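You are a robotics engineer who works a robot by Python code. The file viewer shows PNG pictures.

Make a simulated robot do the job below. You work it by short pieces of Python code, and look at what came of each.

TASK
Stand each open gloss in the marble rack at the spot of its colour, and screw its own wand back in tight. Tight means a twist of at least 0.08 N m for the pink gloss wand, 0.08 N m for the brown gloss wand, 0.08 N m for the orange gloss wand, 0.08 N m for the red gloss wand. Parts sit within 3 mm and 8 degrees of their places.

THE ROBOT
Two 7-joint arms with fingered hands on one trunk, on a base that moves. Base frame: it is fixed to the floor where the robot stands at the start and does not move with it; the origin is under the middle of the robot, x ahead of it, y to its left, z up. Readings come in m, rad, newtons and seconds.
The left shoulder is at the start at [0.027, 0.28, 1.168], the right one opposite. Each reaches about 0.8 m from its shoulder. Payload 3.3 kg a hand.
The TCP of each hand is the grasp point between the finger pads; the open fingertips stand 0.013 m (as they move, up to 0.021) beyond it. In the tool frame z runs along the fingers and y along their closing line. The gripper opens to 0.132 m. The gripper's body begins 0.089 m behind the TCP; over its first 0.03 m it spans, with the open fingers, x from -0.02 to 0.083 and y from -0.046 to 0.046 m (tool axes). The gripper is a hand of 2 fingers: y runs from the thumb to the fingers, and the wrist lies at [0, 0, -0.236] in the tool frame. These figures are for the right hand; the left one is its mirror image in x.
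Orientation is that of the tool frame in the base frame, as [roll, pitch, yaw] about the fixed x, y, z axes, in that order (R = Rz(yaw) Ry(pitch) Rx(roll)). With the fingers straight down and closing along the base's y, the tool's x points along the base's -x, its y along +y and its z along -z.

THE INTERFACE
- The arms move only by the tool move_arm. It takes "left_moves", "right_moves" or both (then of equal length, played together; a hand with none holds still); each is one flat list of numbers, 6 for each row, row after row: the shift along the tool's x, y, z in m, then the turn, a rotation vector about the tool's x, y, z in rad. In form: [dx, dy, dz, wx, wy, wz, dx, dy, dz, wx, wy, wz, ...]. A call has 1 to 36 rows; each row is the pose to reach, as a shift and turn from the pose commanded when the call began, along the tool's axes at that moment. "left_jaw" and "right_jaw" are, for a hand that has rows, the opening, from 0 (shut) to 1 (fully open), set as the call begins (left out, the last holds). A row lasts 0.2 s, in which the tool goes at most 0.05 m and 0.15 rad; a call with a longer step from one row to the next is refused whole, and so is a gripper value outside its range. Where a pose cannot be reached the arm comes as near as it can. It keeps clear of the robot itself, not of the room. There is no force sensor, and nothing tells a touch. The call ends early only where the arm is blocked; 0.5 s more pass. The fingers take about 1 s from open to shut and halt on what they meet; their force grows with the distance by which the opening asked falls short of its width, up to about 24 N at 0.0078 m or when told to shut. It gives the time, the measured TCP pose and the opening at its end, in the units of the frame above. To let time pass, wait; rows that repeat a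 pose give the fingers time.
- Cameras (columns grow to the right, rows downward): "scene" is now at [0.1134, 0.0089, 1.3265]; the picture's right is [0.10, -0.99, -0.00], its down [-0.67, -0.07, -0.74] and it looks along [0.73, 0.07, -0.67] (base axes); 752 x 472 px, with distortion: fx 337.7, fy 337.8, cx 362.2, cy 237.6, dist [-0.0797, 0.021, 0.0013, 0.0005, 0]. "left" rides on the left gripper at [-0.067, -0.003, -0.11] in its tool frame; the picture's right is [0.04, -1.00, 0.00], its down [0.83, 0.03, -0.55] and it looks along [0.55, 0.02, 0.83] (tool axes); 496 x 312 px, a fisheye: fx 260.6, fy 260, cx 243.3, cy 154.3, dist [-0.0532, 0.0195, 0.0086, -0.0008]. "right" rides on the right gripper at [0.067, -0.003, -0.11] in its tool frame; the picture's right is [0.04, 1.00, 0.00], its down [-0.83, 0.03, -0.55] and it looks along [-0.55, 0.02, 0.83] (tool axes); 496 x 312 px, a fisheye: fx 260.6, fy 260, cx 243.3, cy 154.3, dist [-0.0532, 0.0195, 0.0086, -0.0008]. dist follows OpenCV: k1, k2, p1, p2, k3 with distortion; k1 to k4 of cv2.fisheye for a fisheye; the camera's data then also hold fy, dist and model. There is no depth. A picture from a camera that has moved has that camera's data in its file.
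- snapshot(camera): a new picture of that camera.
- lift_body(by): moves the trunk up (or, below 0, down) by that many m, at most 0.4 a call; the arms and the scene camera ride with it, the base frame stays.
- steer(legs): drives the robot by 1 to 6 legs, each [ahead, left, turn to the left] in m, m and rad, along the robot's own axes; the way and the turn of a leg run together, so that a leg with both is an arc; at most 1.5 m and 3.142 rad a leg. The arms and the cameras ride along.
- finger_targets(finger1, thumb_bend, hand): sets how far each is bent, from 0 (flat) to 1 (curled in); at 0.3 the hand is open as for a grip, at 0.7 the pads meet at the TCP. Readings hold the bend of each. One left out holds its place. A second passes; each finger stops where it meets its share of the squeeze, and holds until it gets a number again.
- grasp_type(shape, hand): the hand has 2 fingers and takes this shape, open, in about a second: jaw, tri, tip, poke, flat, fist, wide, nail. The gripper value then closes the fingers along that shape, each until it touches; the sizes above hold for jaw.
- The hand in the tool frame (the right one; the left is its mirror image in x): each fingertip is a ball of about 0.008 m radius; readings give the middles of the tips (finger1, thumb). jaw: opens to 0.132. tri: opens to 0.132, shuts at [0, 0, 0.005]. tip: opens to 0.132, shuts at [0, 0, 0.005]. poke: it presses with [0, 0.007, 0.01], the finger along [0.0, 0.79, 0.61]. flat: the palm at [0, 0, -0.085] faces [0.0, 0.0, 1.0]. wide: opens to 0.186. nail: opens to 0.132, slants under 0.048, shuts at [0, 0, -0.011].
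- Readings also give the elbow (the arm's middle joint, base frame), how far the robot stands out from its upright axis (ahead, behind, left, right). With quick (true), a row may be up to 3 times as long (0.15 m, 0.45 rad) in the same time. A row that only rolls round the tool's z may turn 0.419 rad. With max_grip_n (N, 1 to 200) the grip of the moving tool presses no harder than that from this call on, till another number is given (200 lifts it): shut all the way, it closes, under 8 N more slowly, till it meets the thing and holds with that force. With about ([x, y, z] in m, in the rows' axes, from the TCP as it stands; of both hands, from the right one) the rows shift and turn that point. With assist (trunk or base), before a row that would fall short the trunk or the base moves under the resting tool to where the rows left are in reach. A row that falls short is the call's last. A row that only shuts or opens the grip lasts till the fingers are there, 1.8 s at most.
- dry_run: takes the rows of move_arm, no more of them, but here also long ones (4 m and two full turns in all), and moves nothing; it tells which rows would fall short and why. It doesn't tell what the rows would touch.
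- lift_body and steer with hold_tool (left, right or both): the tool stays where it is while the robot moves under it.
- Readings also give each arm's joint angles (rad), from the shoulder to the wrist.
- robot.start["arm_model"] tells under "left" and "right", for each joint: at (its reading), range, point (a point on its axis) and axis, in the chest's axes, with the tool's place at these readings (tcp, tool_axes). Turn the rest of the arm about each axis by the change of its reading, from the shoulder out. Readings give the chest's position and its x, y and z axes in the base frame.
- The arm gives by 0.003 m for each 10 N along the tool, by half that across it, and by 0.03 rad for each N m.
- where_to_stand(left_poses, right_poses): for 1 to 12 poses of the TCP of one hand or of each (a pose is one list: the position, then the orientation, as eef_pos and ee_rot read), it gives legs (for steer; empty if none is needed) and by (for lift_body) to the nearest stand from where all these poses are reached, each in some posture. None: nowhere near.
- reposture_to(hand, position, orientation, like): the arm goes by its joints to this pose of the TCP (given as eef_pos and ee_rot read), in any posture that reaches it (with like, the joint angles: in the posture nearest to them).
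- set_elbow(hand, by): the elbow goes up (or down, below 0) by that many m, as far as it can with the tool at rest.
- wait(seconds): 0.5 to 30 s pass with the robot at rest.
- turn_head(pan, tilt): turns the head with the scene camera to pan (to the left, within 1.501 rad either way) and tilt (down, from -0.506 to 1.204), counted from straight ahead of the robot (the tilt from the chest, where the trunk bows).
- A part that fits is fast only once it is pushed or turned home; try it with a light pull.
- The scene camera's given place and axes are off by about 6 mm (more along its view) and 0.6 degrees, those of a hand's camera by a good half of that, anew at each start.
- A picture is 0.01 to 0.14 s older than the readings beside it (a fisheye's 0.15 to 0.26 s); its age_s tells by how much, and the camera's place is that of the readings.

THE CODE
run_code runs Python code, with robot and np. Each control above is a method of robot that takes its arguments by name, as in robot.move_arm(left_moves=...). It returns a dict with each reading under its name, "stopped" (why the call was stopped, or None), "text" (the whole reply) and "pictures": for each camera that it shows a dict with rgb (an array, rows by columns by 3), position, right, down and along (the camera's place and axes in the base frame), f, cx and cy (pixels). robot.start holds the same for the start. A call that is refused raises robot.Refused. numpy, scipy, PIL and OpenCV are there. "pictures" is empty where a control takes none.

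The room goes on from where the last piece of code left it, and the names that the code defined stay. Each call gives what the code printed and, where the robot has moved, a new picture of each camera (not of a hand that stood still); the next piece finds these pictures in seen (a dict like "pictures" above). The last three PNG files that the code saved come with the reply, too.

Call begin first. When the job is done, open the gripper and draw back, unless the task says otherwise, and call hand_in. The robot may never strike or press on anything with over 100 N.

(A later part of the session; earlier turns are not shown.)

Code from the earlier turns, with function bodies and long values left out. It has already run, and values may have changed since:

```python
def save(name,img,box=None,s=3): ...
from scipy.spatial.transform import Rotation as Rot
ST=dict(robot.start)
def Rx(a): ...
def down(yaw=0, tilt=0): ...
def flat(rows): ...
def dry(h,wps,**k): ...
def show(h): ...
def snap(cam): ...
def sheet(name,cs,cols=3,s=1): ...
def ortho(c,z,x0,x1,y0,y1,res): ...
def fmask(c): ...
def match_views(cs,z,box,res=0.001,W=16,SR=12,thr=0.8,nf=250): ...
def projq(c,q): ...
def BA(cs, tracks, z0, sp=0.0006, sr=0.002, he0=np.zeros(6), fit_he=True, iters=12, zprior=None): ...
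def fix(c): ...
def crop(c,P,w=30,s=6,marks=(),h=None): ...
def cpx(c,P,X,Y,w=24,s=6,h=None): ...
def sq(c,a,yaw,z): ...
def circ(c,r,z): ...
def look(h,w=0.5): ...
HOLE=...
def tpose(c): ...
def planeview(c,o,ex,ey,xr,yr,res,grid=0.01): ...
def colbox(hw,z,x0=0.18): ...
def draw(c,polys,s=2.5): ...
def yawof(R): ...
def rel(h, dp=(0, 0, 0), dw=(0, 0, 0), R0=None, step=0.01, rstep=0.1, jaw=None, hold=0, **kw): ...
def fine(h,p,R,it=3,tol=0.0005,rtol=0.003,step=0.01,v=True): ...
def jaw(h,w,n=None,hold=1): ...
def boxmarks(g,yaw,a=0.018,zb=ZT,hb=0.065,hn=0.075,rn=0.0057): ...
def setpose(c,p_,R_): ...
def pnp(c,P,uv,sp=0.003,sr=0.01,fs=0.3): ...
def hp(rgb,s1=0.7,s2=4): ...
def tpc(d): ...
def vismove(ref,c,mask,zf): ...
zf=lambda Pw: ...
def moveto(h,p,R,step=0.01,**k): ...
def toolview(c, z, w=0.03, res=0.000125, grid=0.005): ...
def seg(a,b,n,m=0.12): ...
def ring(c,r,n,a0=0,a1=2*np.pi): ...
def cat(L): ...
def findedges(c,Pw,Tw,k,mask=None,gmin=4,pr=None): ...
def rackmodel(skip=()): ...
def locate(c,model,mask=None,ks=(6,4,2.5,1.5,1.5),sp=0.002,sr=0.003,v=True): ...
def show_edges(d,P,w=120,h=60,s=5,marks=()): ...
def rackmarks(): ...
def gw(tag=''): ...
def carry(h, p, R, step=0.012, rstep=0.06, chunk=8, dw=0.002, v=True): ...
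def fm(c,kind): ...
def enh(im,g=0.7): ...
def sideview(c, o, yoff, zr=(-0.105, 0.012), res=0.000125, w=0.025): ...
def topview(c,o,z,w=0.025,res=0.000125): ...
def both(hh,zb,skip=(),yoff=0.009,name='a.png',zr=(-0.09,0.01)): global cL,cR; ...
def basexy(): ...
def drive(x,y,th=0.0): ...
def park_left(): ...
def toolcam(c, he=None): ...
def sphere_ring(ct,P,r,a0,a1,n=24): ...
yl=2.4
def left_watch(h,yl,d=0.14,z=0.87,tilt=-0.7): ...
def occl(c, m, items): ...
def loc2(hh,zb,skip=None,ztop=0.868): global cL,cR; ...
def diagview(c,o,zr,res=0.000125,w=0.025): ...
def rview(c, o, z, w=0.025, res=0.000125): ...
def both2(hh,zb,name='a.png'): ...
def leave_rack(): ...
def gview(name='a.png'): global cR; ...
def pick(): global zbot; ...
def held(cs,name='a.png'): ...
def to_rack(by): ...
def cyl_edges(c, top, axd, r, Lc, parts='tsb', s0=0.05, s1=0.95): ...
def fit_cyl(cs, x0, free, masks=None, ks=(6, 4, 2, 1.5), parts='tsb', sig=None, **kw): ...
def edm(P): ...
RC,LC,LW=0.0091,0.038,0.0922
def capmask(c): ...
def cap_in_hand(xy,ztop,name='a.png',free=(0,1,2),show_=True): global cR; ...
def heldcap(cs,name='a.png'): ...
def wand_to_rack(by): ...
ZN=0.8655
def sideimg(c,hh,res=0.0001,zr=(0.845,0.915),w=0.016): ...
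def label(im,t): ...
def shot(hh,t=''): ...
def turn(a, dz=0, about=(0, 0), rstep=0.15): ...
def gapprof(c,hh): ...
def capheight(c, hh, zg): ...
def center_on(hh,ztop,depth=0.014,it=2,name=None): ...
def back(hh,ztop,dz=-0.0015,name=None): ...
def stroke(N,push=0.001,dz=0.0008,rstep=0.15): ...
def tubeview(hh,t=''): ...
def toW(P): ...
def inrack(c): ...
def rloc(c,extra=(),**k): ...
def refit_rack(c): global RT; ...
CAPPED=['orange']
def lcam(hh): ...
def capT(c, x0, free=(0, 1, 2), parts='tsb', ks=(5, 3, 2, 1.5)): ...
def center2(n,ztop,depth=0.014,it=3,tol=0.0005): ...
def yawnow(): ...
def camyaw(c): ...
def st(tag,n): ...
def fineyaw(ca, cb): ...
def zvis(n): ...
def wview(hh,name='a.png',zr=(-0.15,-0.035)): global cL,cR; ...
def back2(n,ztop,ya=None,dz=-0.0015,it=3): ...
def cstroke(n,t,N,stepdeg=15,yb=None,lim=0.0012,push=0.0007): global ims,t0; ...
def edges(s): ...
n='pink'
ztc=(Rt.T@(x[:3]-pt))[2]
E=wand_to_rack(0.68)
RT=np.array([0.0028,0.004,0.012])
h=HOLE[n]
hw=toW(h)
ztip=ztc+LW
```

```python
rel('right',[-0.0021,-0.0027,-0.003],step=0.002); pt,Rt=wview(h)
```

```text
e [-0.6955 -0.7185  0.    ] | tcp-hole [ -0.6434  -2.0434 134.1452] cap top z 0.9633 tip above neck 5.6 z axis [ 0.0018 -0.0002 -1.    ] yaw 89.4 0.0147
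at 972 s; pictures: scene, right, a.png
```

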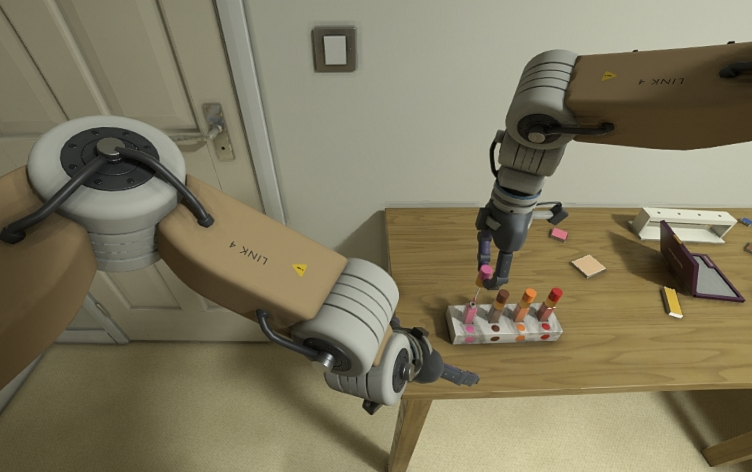

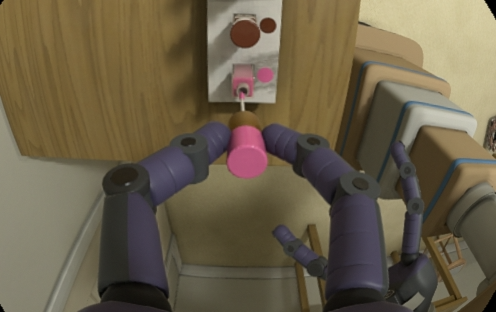

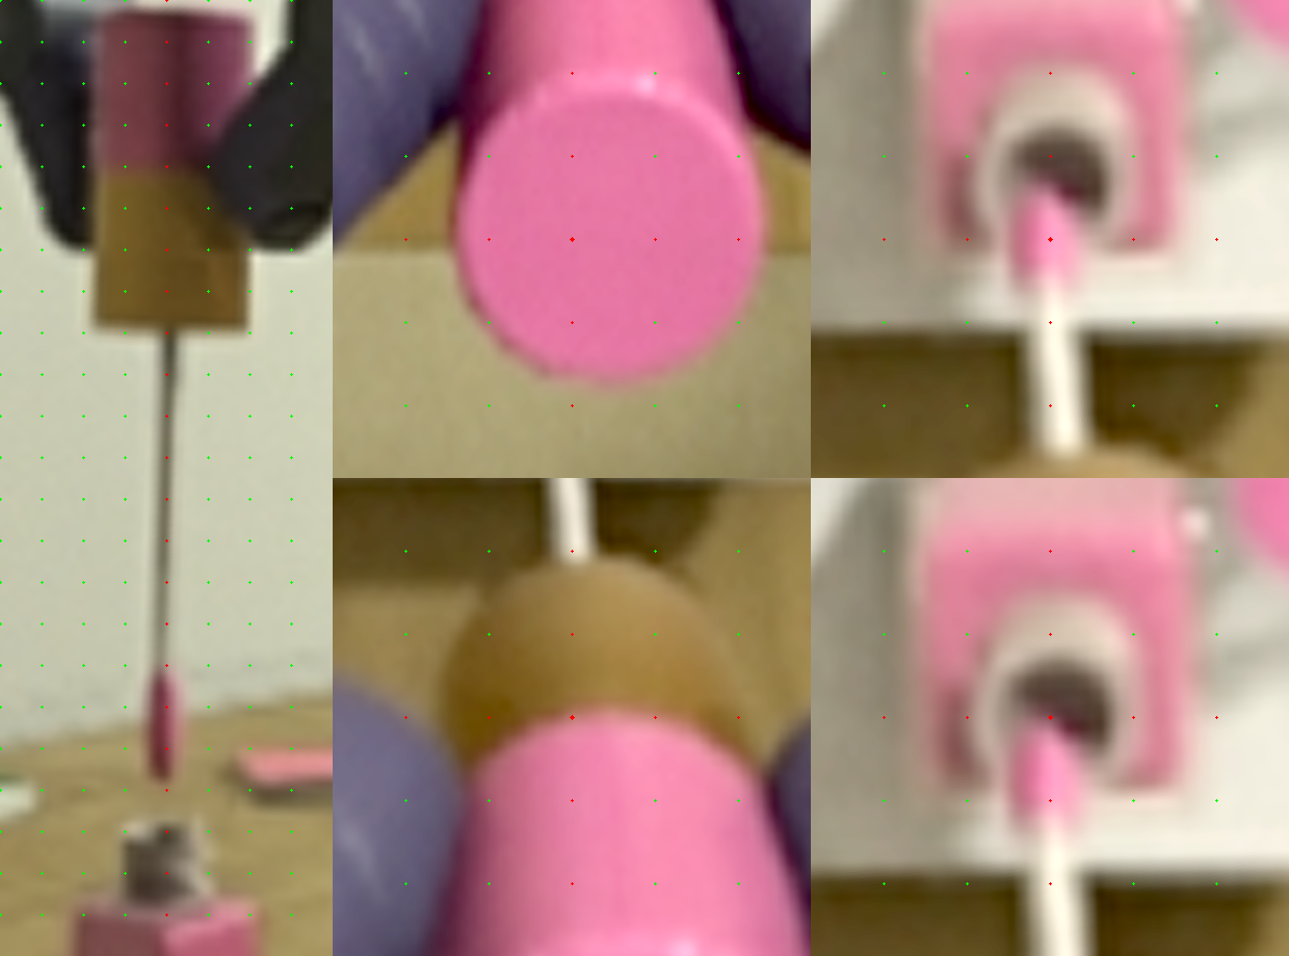

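```python
rel('right',[-0.0004,0.0002,-0.004],step=0.002); pt,Rt=wview(h)
```

```text
e [-0.6955 -0.7185  0.    ] | tcp-hole [ -2.0527  -1.2579 129.9606] cap top z 0.9591 tip above neck 1.4 z axis [ 0.0017  0.0018 -1.    ] yaw 89.5 0.0147
at 974 s; pictures: scene, right, a.png
```

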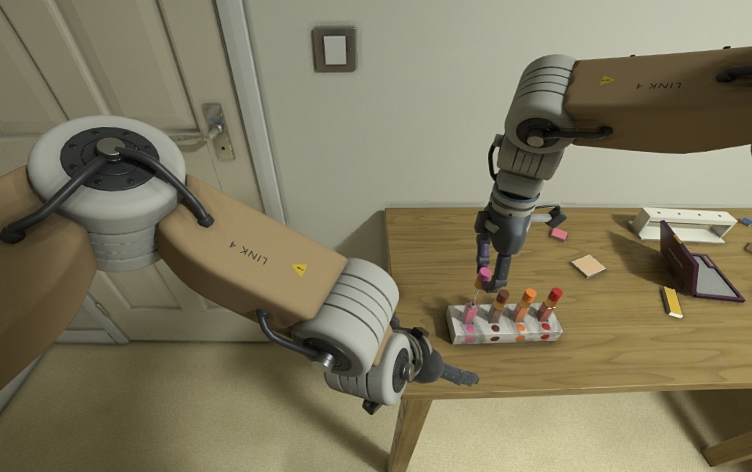

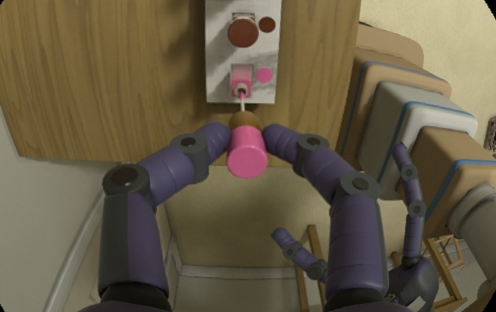

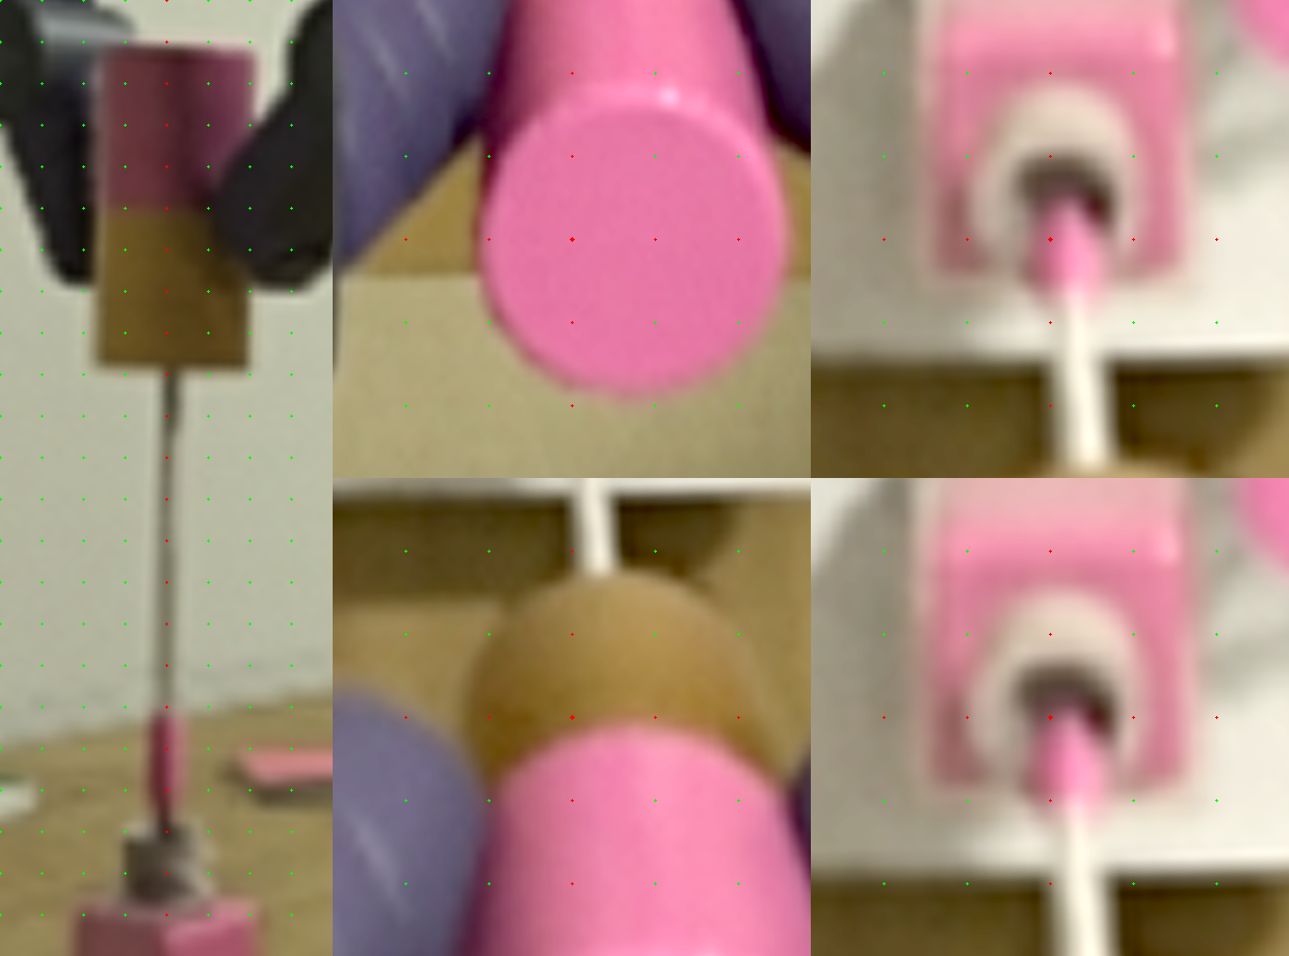

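```python
rel('right',[0.0016,0.0,-0.014],dw=[0,0.013,0],step=0.002); pt,Rt=wview(h)
```

```text
e [-0.6953 -0.7187  0.    ] | tcp-hole [  0.1963  -1.559  117.0985] cap top z 0.9462 tip above neck -11.5 z axis [-0.0092  0.0025 -1.    ] yaw 89.4 0.0147
at 976 s; pictures: scene, right, a.png
```

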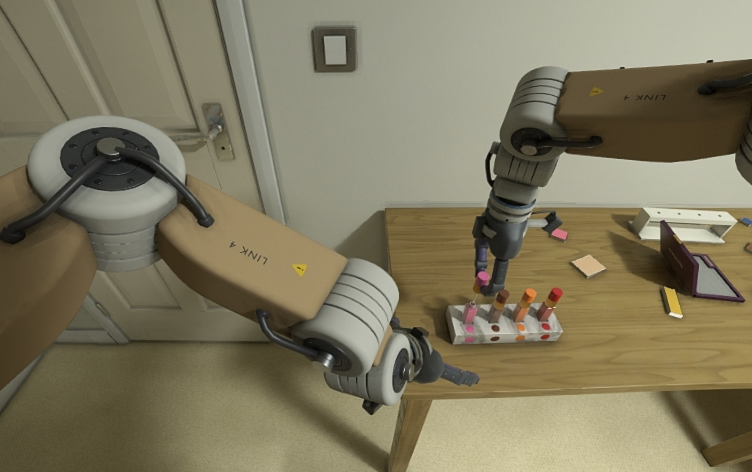

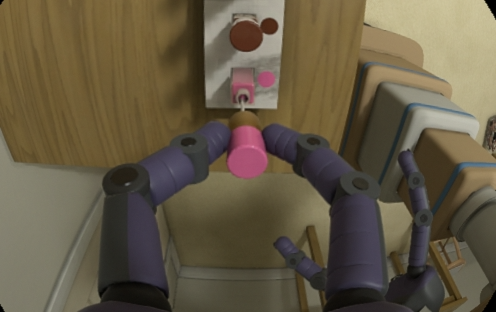

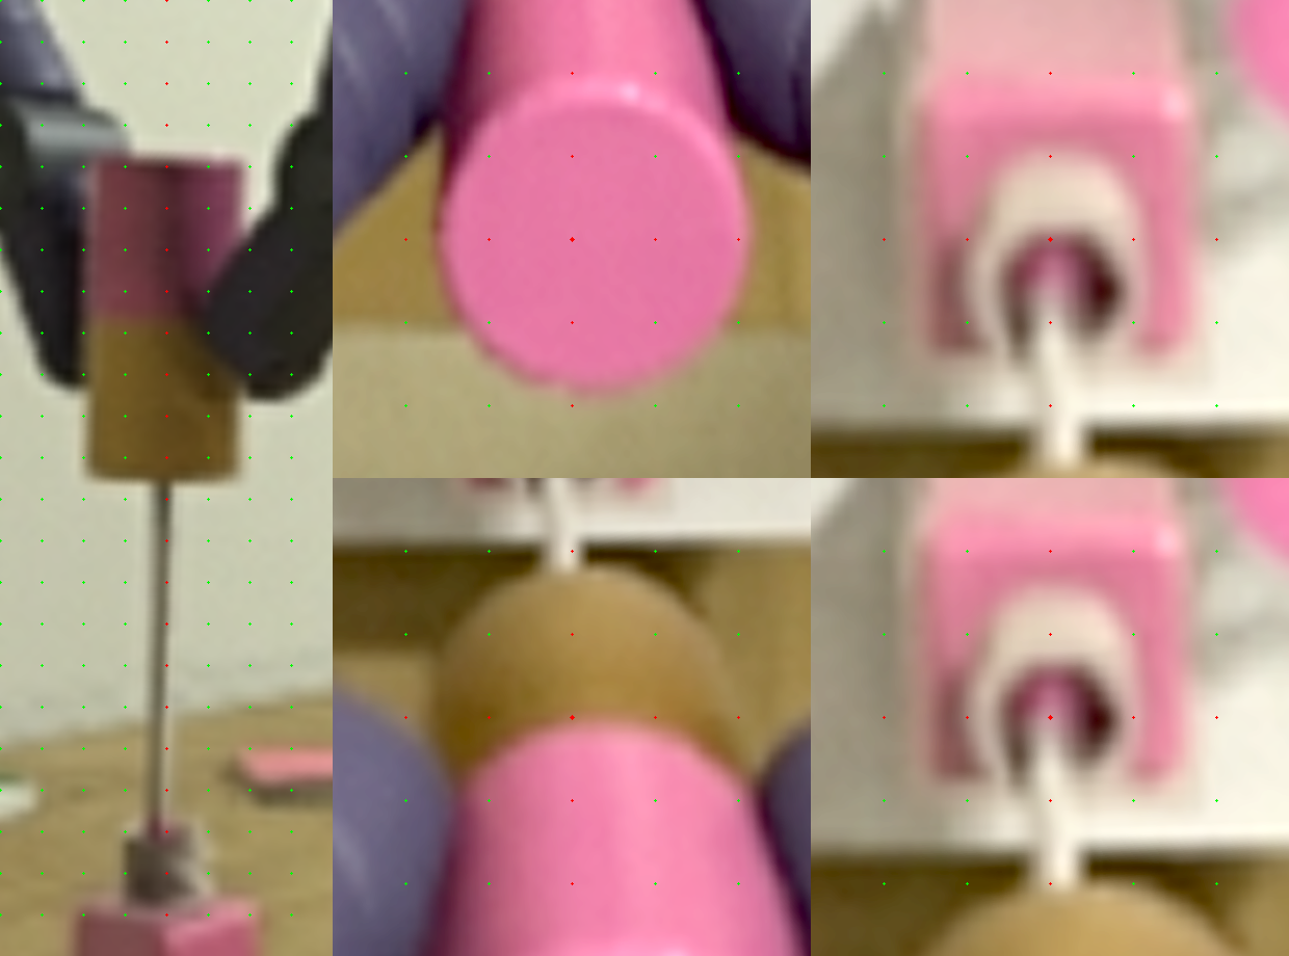

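```python
rel('right',[0.0,0.0,-0.040],step=0.003); pt,Rt=wview(h,zr=(-0.12,-0.005))
```

```text
e [-0.696 -0.718  0.   ] | tcp-hole [-0.1868 -1.9994 76.2688] cap top z 0.9054 tip above neck -52.3 z axis [-0.0095  0.0034 -0.9999] yaw 89.4 0.0155
at 980 s; pictures: scene, right, a.png
```

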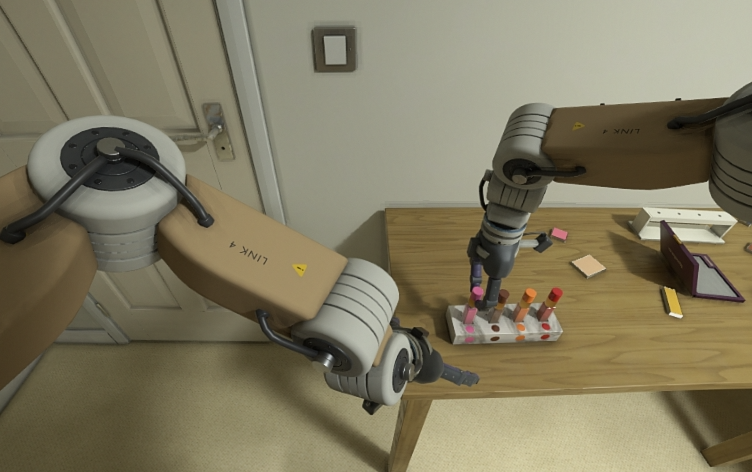

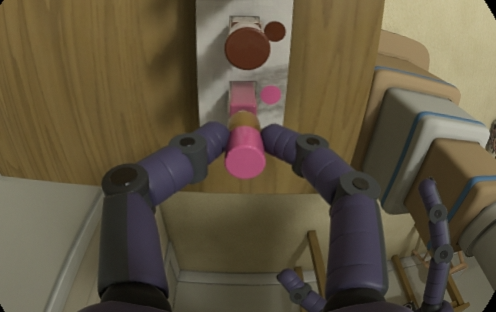

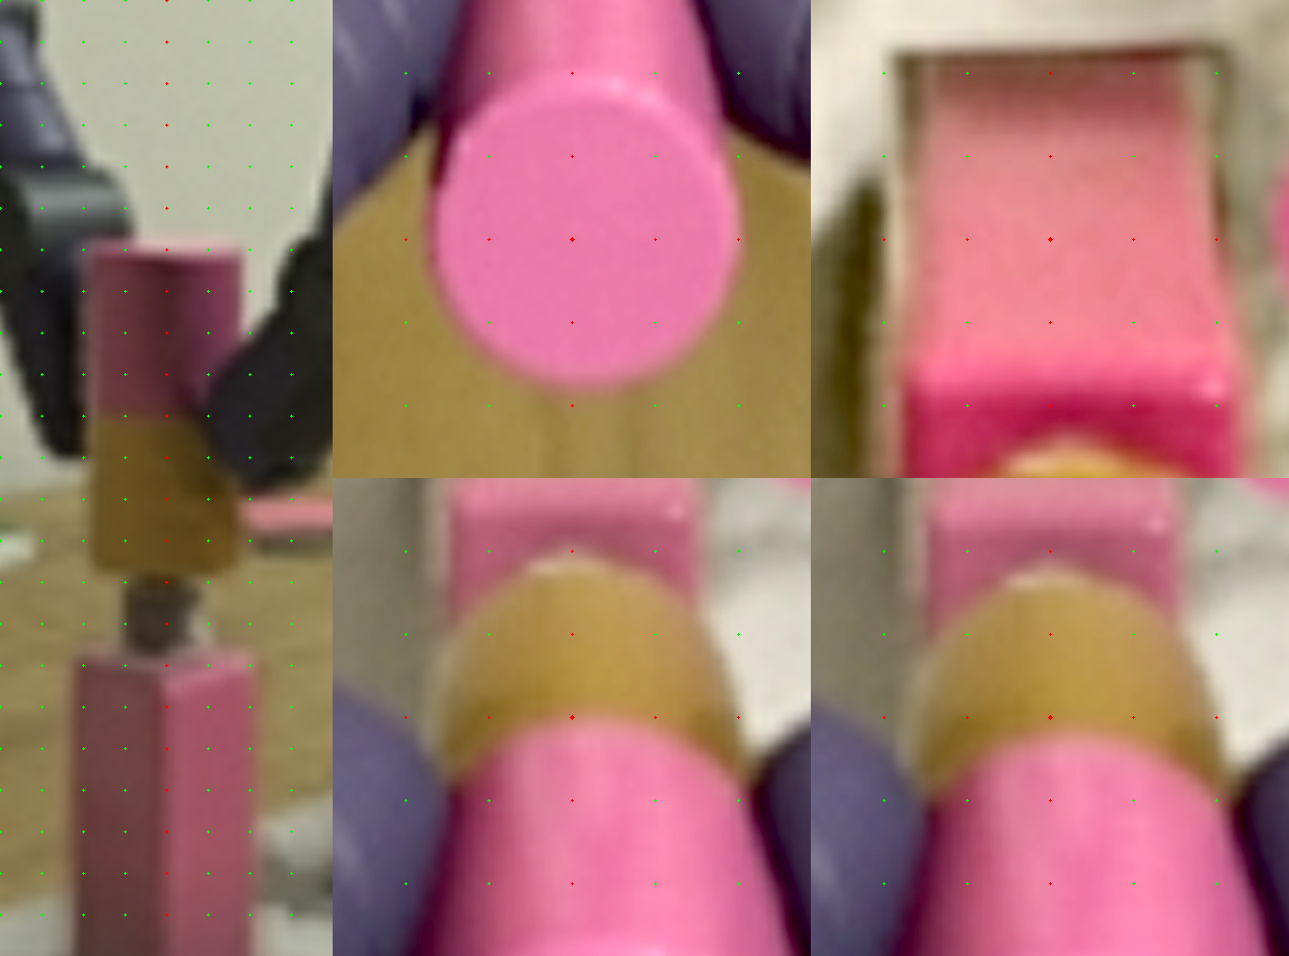

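```python
ims=[]
for d in (0.002,0.002,0.0015,0.0015):
    rel('right',[0,0,-d],step=0.002); ims.append(shot(h,str(d))); print(zvis(n)[:2],ST['right_gripper_width'],edges(ims[-1]))
save('a.png',np.hstack(ims),None,1)
```

```text
(np.float64(0.8890395303790928), np.float64(0.8899137139886928)) 0.0155 [np.float64(0.9027), np.float64(0.8836)]
(np.float64(0.8869729051119363), np.float64(0.8873879396023936)) 0.0155 [np.float64(0.9004), np.float64(0.8813)]
(np.float64(0.8859777132923343), np.float64(0.8867742699154212)) 0.0155 [np.float64(0.9001), np.float64(0.8809)]
(np.float64(0.8855889947081135), np.float64(0.8862850423539573)) 0.0159 [np.float64(0.8999), np.float64(0.8808)]
at 986 s; pictures: scene, right, a.png
```

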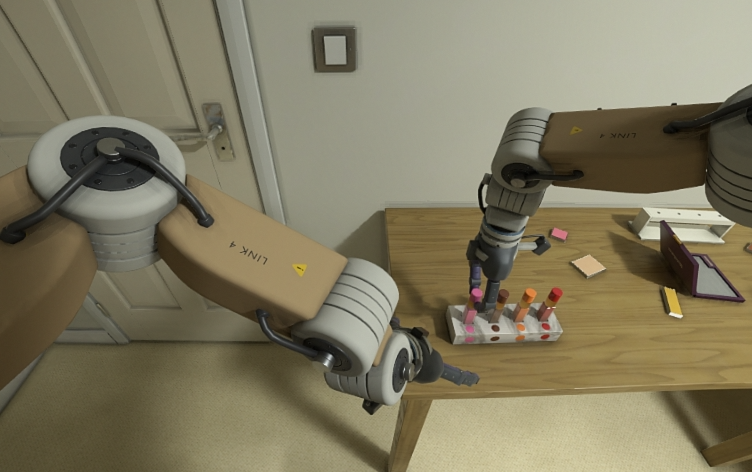

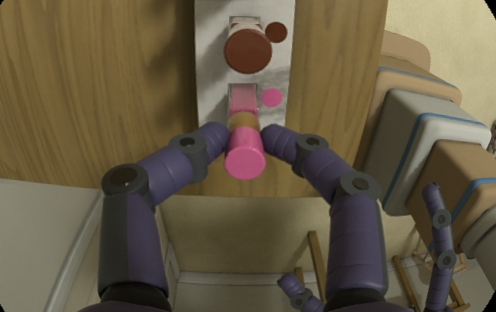

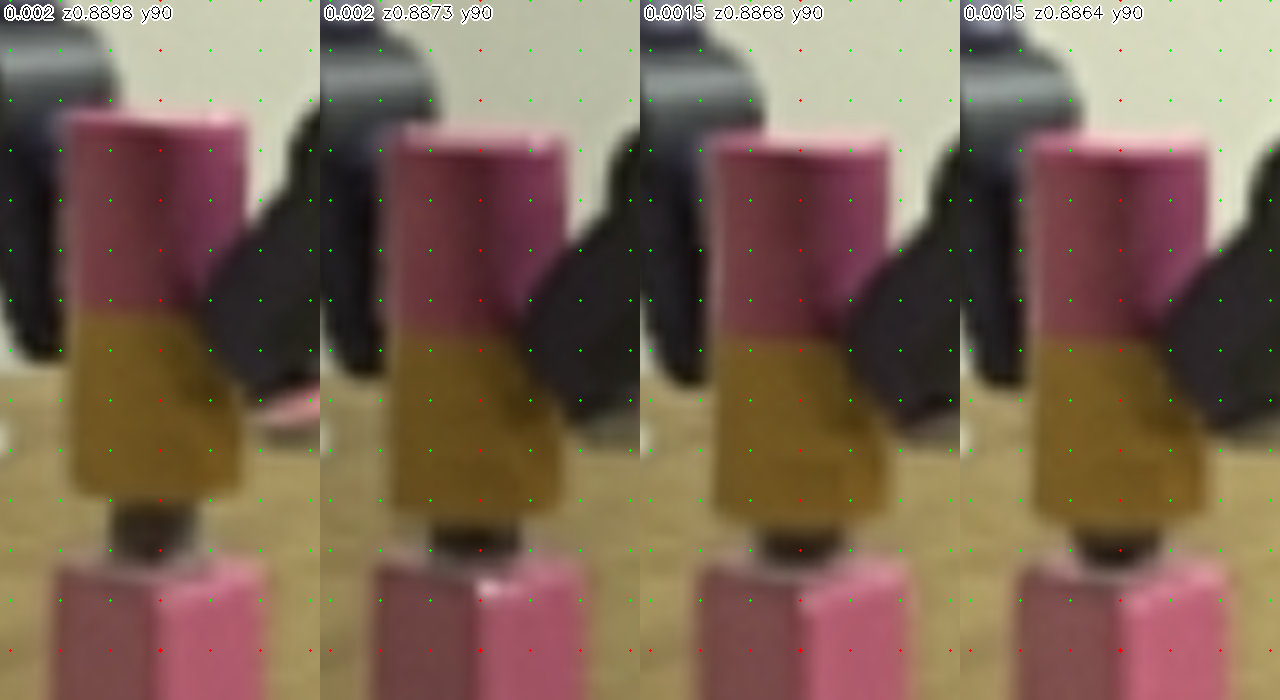

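```python
rel('right',[0,0,0.0008]); t0,med,im=capT(fix(look('right')),[0,0,ztc],free=(0,1)); print(t0*1000)
turn(np.radians(60),0.0004,about=t0[:2]*0.8); gw('end')
zb,s,t=back2(n,0.8998); S=[s]; print(edges(s)); save('a.png',s,None,1)
```

```text
[ -1.9943   0.6816 -14.1137]
end 989.0 0.016 [[-0.0005, 0.0148, 0.0046], [-0.0004, -0.0148, 0.0043]] [0.66, 0.65]
width 0.03 [[0.0, 0.0218, 0.0047], [-0.0002, -0.0228, 0.0035]]
  cap in tool [  2.478   -2.807  -15.1792] rack guess [  1.2157  -2.8392 -13.6229] med 0.26 yaw 149.2
  cap in tool [  0.3762  -0.7582 -14.5538] rack guess [ -0.881   -0.8304 -12.9089] med 0.27 yaw 149.2
  cap in tool [  0.3216  -0.285  -14.663 ] rack guess [ -1.2405  -0.4208 -12.398 ] med 0.26 yaw 149.2
band 0.8806
[np.float64(0.8998), np.float64(0.8806)]
at 994 s; pictures: scene, right, a.png
```

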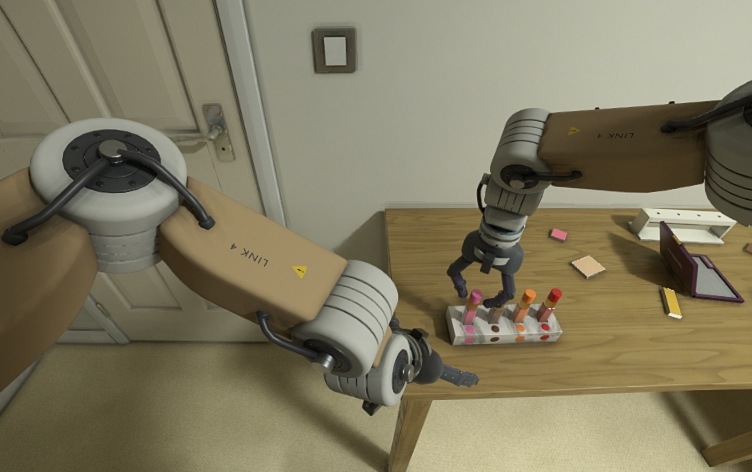

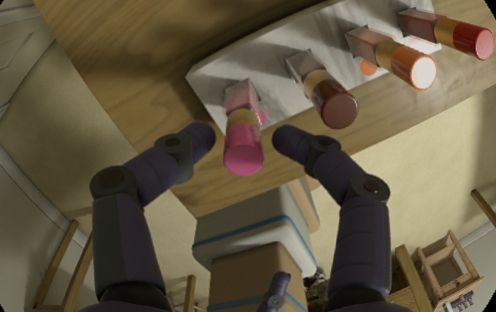

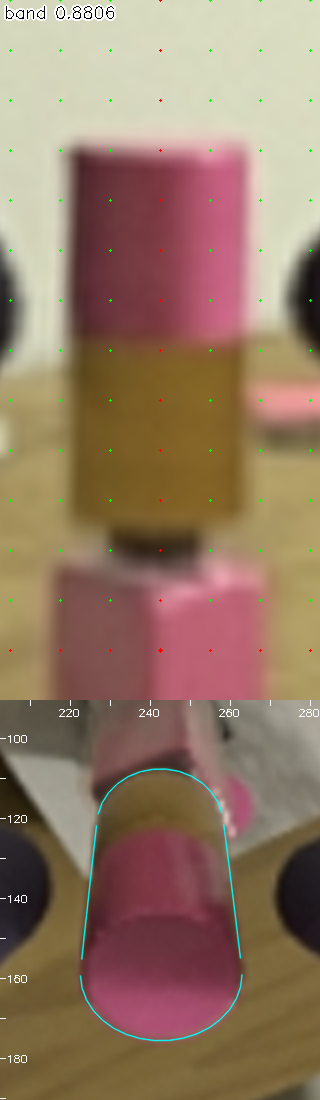

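```python
for k in range(3):
    stroke(6); zb,s,t=back2(n,0.8998-0.0009*(k+1)); S.append(s); print(edges(s))
save('a.png',np.hstack(S),None,1)
```

```text
width 0.0159 [[0.0002, 0.0147, 0.005], [0.0005, -0.0161, 0.0042]]
end yaw 29.8 999.1 0.0147 [[0.0002, 0.0147, 0.005], [0.0, -0.0156, 0.0049]] [0.66, 0.65]
width 0.0298 [[-0.0003, 0.0217, 0.0045], [-0.0001, -0.0233, 0.0038]]
  cap in tool [  0.0825   1.4412 -13.3902] rack guess [ -0.9601   1.332  -11.8024] med 0.25 yaw 149.3
  cap in tool [ -0.7078   0.2593 -13.9274] rack guess [ -1.4363  -0.2077 -12.8356] med 0.28 yaw 149.2
  cap in tool [ -0.0589   0.2509 -13.6003] rack guess [ -0.9846  -0.1992 -12.2793] med 0.30 yaw 149.2
band 0.8796
[np.float64(0.8988), np.float64(0.8797)]
width 0.015 [[0.0001, 0.016, 0.0048], [0.0, -0.0159, 0.004]]
end yaw 29.7 1009.8 0.015 [[0.0001, 0.016, 0.0048], [0.0, -0.0159, 0.004]] [0.66, 0.65]
width 0.0295 [[-0.0006, 0.0217, 0.0054], [0.0001, -0.0221, 0.0044]]
  cap in tool [  0.5725  -0.8654 -13.501 ] rack guess [ -1.0668  -1.2383 -11.2812] med 0.31 yaw 149.5
  cap in tool [  0.8195  -0.4784 -14.8615] rack guess [ -1.3224  -0.6425 -11.9591] med 0.25 yaw 149.5
  cap in tool [ -0.6018   0.3862 -13.0012] rack guess [ -1.9353   0.0884 -11.2032] med 0.36 yaw 149.4
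  cap in tool [ -0.1514   0.3293 -13.6325] rack guess [ -1.9627  -0.0073 -11.2147] med 0.35 yaw 149.5
band 0.8785
[np.float64(0.8976), np.float64(0.8785)]
width 0.0164 [[-0.0006, 0.0148, 0.0046], [0.0004, -0.0157, 0.004]]
end yaw 30.1 1020.5 0.0145 [[-0.0006, 0.0148, 0.0046], [-0.0002, -0.0152, 0.0051]] [0.66, 0.66]
width 0.0295 [[-0.001, 0.0221, 0.005], [0.0006, -0.0234, 0.0055]]
  cap in tool [  1.0504  -0.005  -14.7634] rack guess [ -1.1539  -0.2628 -12.0189] med 0.21 yaw 149.3
  cap in tool [ -1.661    1.0916 -11.5993] rack guess [ -1.9114   0.6363 -11.283 ] med 0.25 yaw 149.2
  cap in tool [  0.6454  -0.0324 -16.1452] rack guess [ -1.429   -0.2496 -13.8165] med 0.30 yaw 149.2
  cap in tool [  1.3068  -0.0957 -14.137 ] rack guess [ -0.9872  -0.3275 -11.1966] med 0.25 yaw 149.2
band 0.8775
[np.float64(0.8966), np.float64(0.8777)]
at 1027 s; pictures: scene, a.png
```

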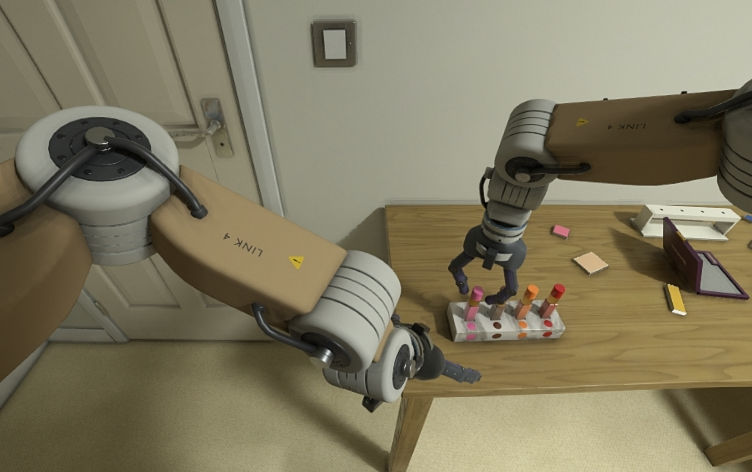

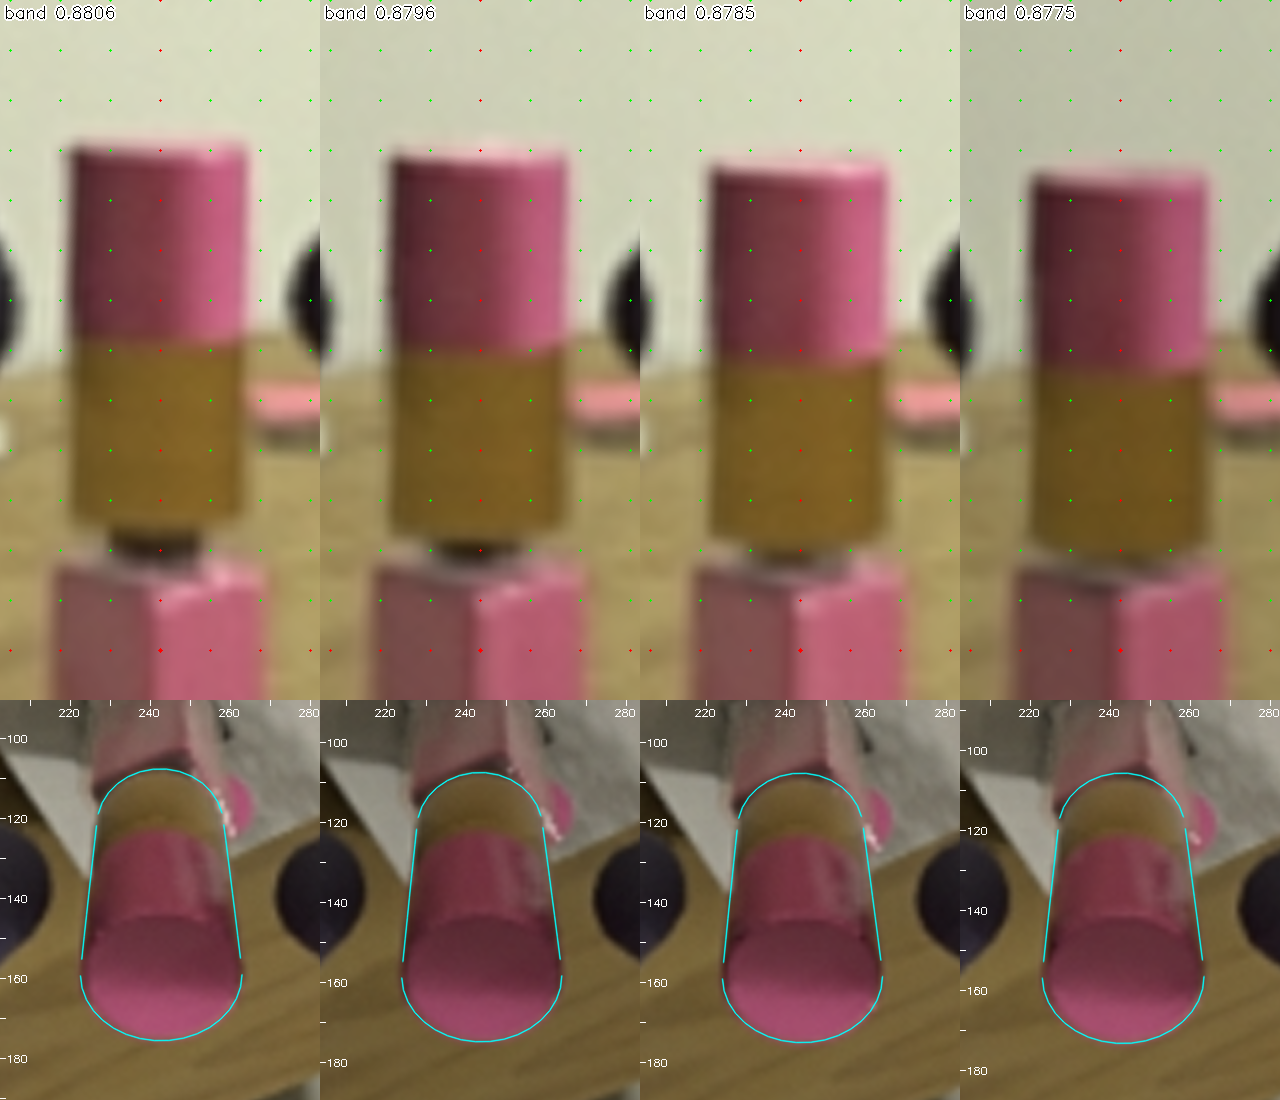

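```python
def center2(n,ztop,depth=0.014,it=3,tol=0.0005):
    for i in range(it+1):
        c=fix(look('right')); d=rloc(c,extra=[(HOLE[n],0.012,0.86,0.9)]); pt,Rt=tpc(d); g0=Rt.T@(np.array([*HOLE[n][:2],ztop])-pt)
        t,med,im=capT(c,g0+[0.0006,0,-0.0009],free=(0,1)); dz=t[2]+depth
        print('  cap in tool',t*1000,'rack guess',g0*1000,'med %.2f'%med,'yaw %.1f'%np.degrees(yawof(Rt)))
        if (np.hypot(*t[:2])<tol and abs(dz)<0.0015) or i==it: break
        k=0.7 if np.hypot(*t[:2])<0.002 else 0.85
        rel('right',Rt@np.array([t[0]*k,t[1]*k,dz*0.8]),Rot.from_matrix(down(yawof(Rt))@Rt.T).as_rotvec()*(0.6 if i==0 else 0),R0=Rt,step=0.002)
    return t,im
t,im=center2(n,0.8968,tol=0.0006)
sl=cstroke(n,t,6,20,yb=np.radians(70),lim=0.001); A=np.hstack(ims[:8])
zb,s,t=back2(n,0.8962); S.append(s); print(edges(s)); save('a.png',A,None,0.7); save('b.png',np.hstack(S[-2:]),None,0.8)
```

```text
cap in tool [ -0.5047  -0.0415 -11.8285] rack guess [ -0.9058  -0.3295 -10.9285] med 0.31 yaw 149.2
  cap in tool [  0.4049  -0.1072 -12.6216] rack guess [ -0.218   -0.3578 -11.7216] med 0.31 yaw 149.2
width 0.0236 [[0.0003, 0.0169, 0.0041], [-0.0001, -0.019, 0.0041]]
width 0.0154 [[0.0008, 0.0162, 0.0048], [0.0004, -0.0151, 0.004]]
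grip cap [0.1958 0.7339] yaw read 2.6172 vis 2.6040 w 0.0151 q7 -1.532
20 cap [0.0577 0.4869] yaw read 2.2645 vis 2.2524 w 0.015 q7 -1.225
40 cap [0.2711 0.9732] yaw read 1.9213 vis 1.9111 w 0.015 q7 -0.925
60 cap [0.4086 0.8049] yaw read 1.5751 vis 1.5625 w 0.0152 q7 -0.614
80 cap [-0.0145  0.4839] yaw read 1.2260 vis 1.2142 w 0.0153 q7 -0.264
turned 80 slipped False drift [-0.2102 -0.25  ]
width 0.0293 [[0.0001, 0.0214, 0.0051], [0.0002, -0.023, 0.0042]]
  cap in tool [ -0.2609  -0.4219 -12.2039] rack guess [ -0.9464  -0.5911 -11.3039] med 0.31 yaw 149.2
  cap in tool [  0.2443  -0.614  -13.8755] rack guess [ -0.4776  -0.7353 -12.9755] med 0.35 yaw 149.2
  cap in tool [ -0.4086   0.4607 -14.1176] rack guess [ -1.1105   0.4272 -13.2176] med 0.39 yaw 149.2
  cap in tool [ -0.4575   0.4637 -14.0786] rack guess [ -1.1285   0.3905 -13.1786] med 0.43 yaw 149.2
band 0.8769
[np.float64(0.8962), np.float64(0.877)]
at 1044 s; pictures: scene, a.png, b.png
```

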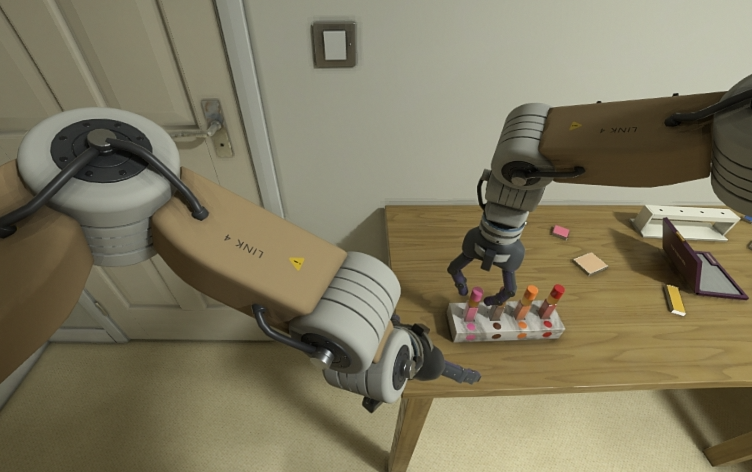

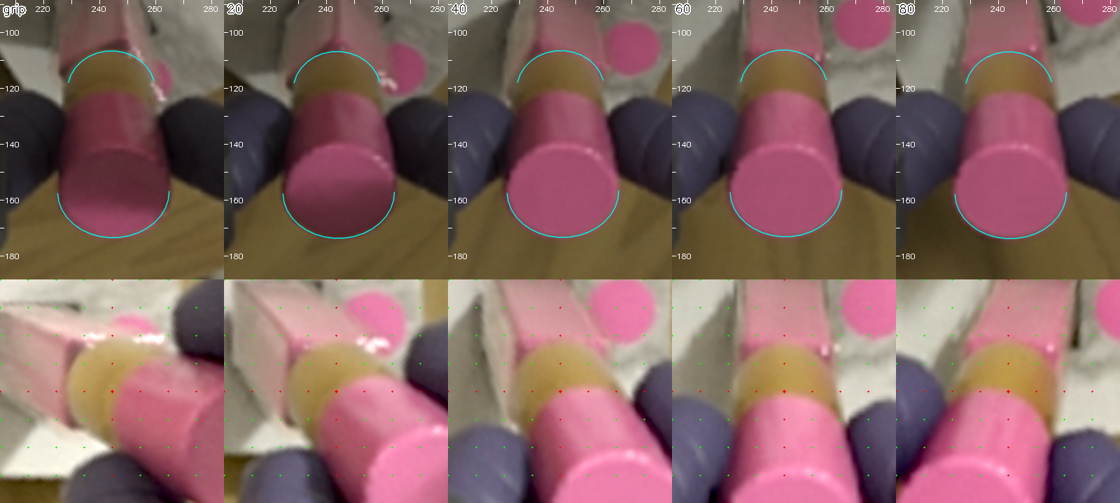

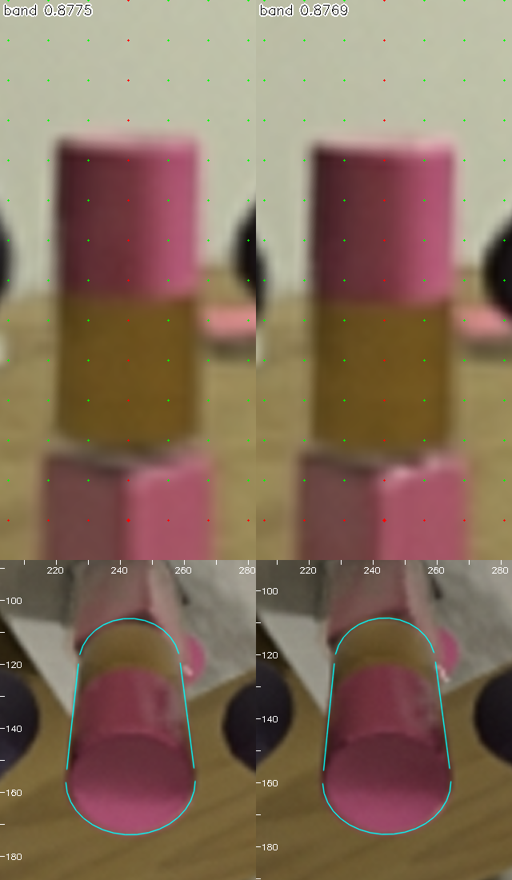

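```python
t,im=center2(n,0.8962,tol=0.0005,it=2)
sl=cstroke(n,t,12,5,yb=np.radians(55),lim=0.0010,push=0.0003); save('a.png',np.hstack(ims[-8:]),None,0.7)
```

```text
cap in tool [ -0.4833   0.4334 -14.0695] rack guess [ -1.1245   0.3742 -13.1695] med 0.42 yaw 149.2
  cap in tool [  0.6562  -0.0985 -13.5544] rack guess [  0.1762  -0.1617 -12.6544] med 0.21 yaw 149.1
  cap in tool [  0.2571  -0.5896 -14.2693] rack guess [ -0.5374  -0.5984 -13.3693] med 0.43 yaw 149.2
width 0.0232 [[0.0001, 0.0192, 0.005], [0.0006, -0.0197, 0.0047]]
width 0.0159 [[0.0, 0.016, 0.0052], [0.0004, -0.0138, 0.0042]]
grip cap [-0.5732  1.4904] yaw read 2.6151 vis 2.6032 w 0.0155 q7 -1.508
5 cap [-0.5101  1.0974] yaw read 2.5284 vis 2.5151 w 0.0159 q7 -1.433
10 cap [-0.3729  1.0345] yaw read 2.4399 vis 2.4269 w 0.0159 q7 -1.358
15 cap [-0.4963  1.2089] yaw read 2.3543 vis 2.3420 w 0.016 q7 -1.286
20 cap [-0.5844  1.0287] yaw read 2.2659 vis 2.2550 w 0.016 q7 -1.206
25 cap [-0.4336  1.4527] yaw read 2.1783 vis 2.1678 w 0.016 q7 -1.127
30 cap [-0.5869  1.1964] yaw read 2.0968 vis 2.0864 w 0.016 q7 -1.059
35 cap [-0.2901  1.4671] yaw read 2.0038 vis 1.9949 w 0.016 q7 -0.979
40 cap [-0.4406  1.3325] yaw read 1.9152 vis 1.9048 w 0.0159 q7 -0.902
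45 cap [-0.9002  1.5167] yaw read 1.8363 vis 1.8256 w 0.0158 q7 -0.827
50 cap [-0.9201  1.5435] yaw read 1.7459 vis 1.7346 w 0.0158 q7 -0.749
55 cap [-0.8518  1.6938] yaw read 1.6564 vis 1.6442 w 0.0158 q7 -0.672
60 cap [-0.7397  1.7017] yaw read 1.5697 vis 1.5577 w 0.0158 q7 -0.592
65 cap [-0.9433  1.6272] yaw read 1.4863 vis 1.4749 w 0.0159 q7 -0.52
70 cap [-0.4846  1.6976] yaw read 1.4006 vis 1.3883 w 0.0158 q7 -0.442
75 cap [-0.342   1.5659] yaw read 1.3124 vis 1.3003 w 0.0159 q7 -0.325
80 cap [-0.4308  1.5626] yaw read 1.2221 vis 1.2106 w 0.0159 q7 -0.237
85 cap [-1.162   1.6898] yaw read 1.1364 vis 1.1247 w 0.0158 q7 -0.168
90 cap [-3.1636  1.4085] yaw read 1.0478 vis 1.0353 w 0.0156 q7 -0.068
turned 90 slipped True drift [-2.5904 -0.0819]
at 1068 s; pictures: scene, right, a.png
```

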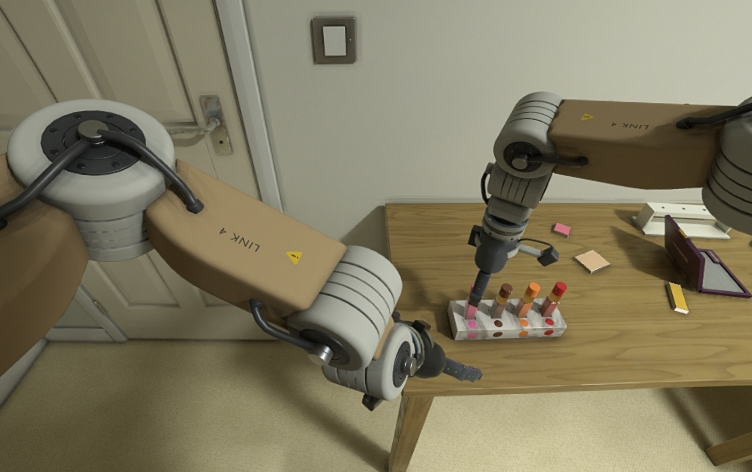

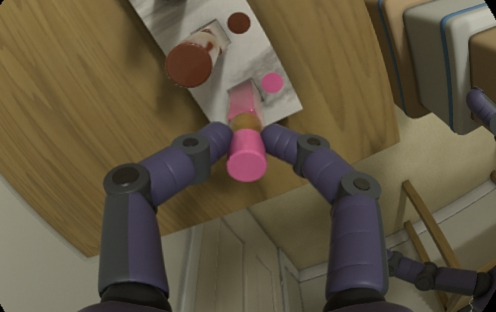

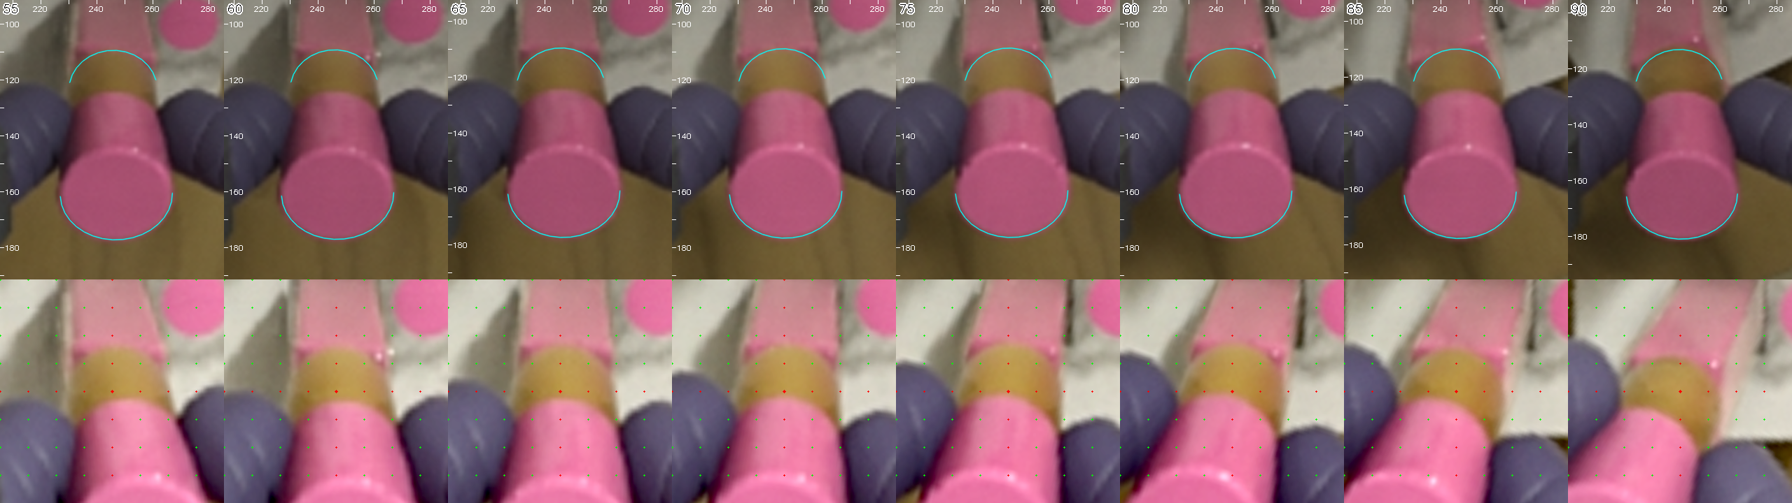

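```python
jaw('right',0.031); turn(np.radians(-30),-0.0005)
t,im=center2(n,0.8957,it=0)
rel('right',[0,0,0.05],step=0.01)
CAPPED.append('pink')
cl=lcam(h); print(refit_rack(fix(snap('right'))),refit_rack(fix(snap('left'))),RT)
for k in HOLE: print(k,edges(sideimg(cl,HOLE[k])))
save('a.png',np.hstack([sideimg(cl,HOLE[k],zr=(0.81,0.91),w=0.02) for k in HOLE]),None,1)
```

```text
width 0.0317 [[-0.0003, 0.0232, 0.0052], [-0.0008, -0.0236, 0.0041]]
  cap in tool [  0.1949   1.5077 -13.6783] rack guess [ -1.2071   0.6974 -12.7783] med 0.16 yaw 89.3
(array([0.0014, 0.003 , 0.0109]), np.float64(0.0043179575650242885)) (array([0.0003, 0.0051, 0.0156]), np.float64(0.001937031909624909)) [0.0028 0.004  0.012 ]
pink [np.float64(0.8953), np.float64(0.8766)]
brown [np.float64(0.8954), np.float64(0.8764)]
orange [np.float64(0.8953), np.float64(0.8762)]
red [np.float64(0.8957), np.float64(0.8768)]
at 1072 s; pictures: scene, right, a.png
```

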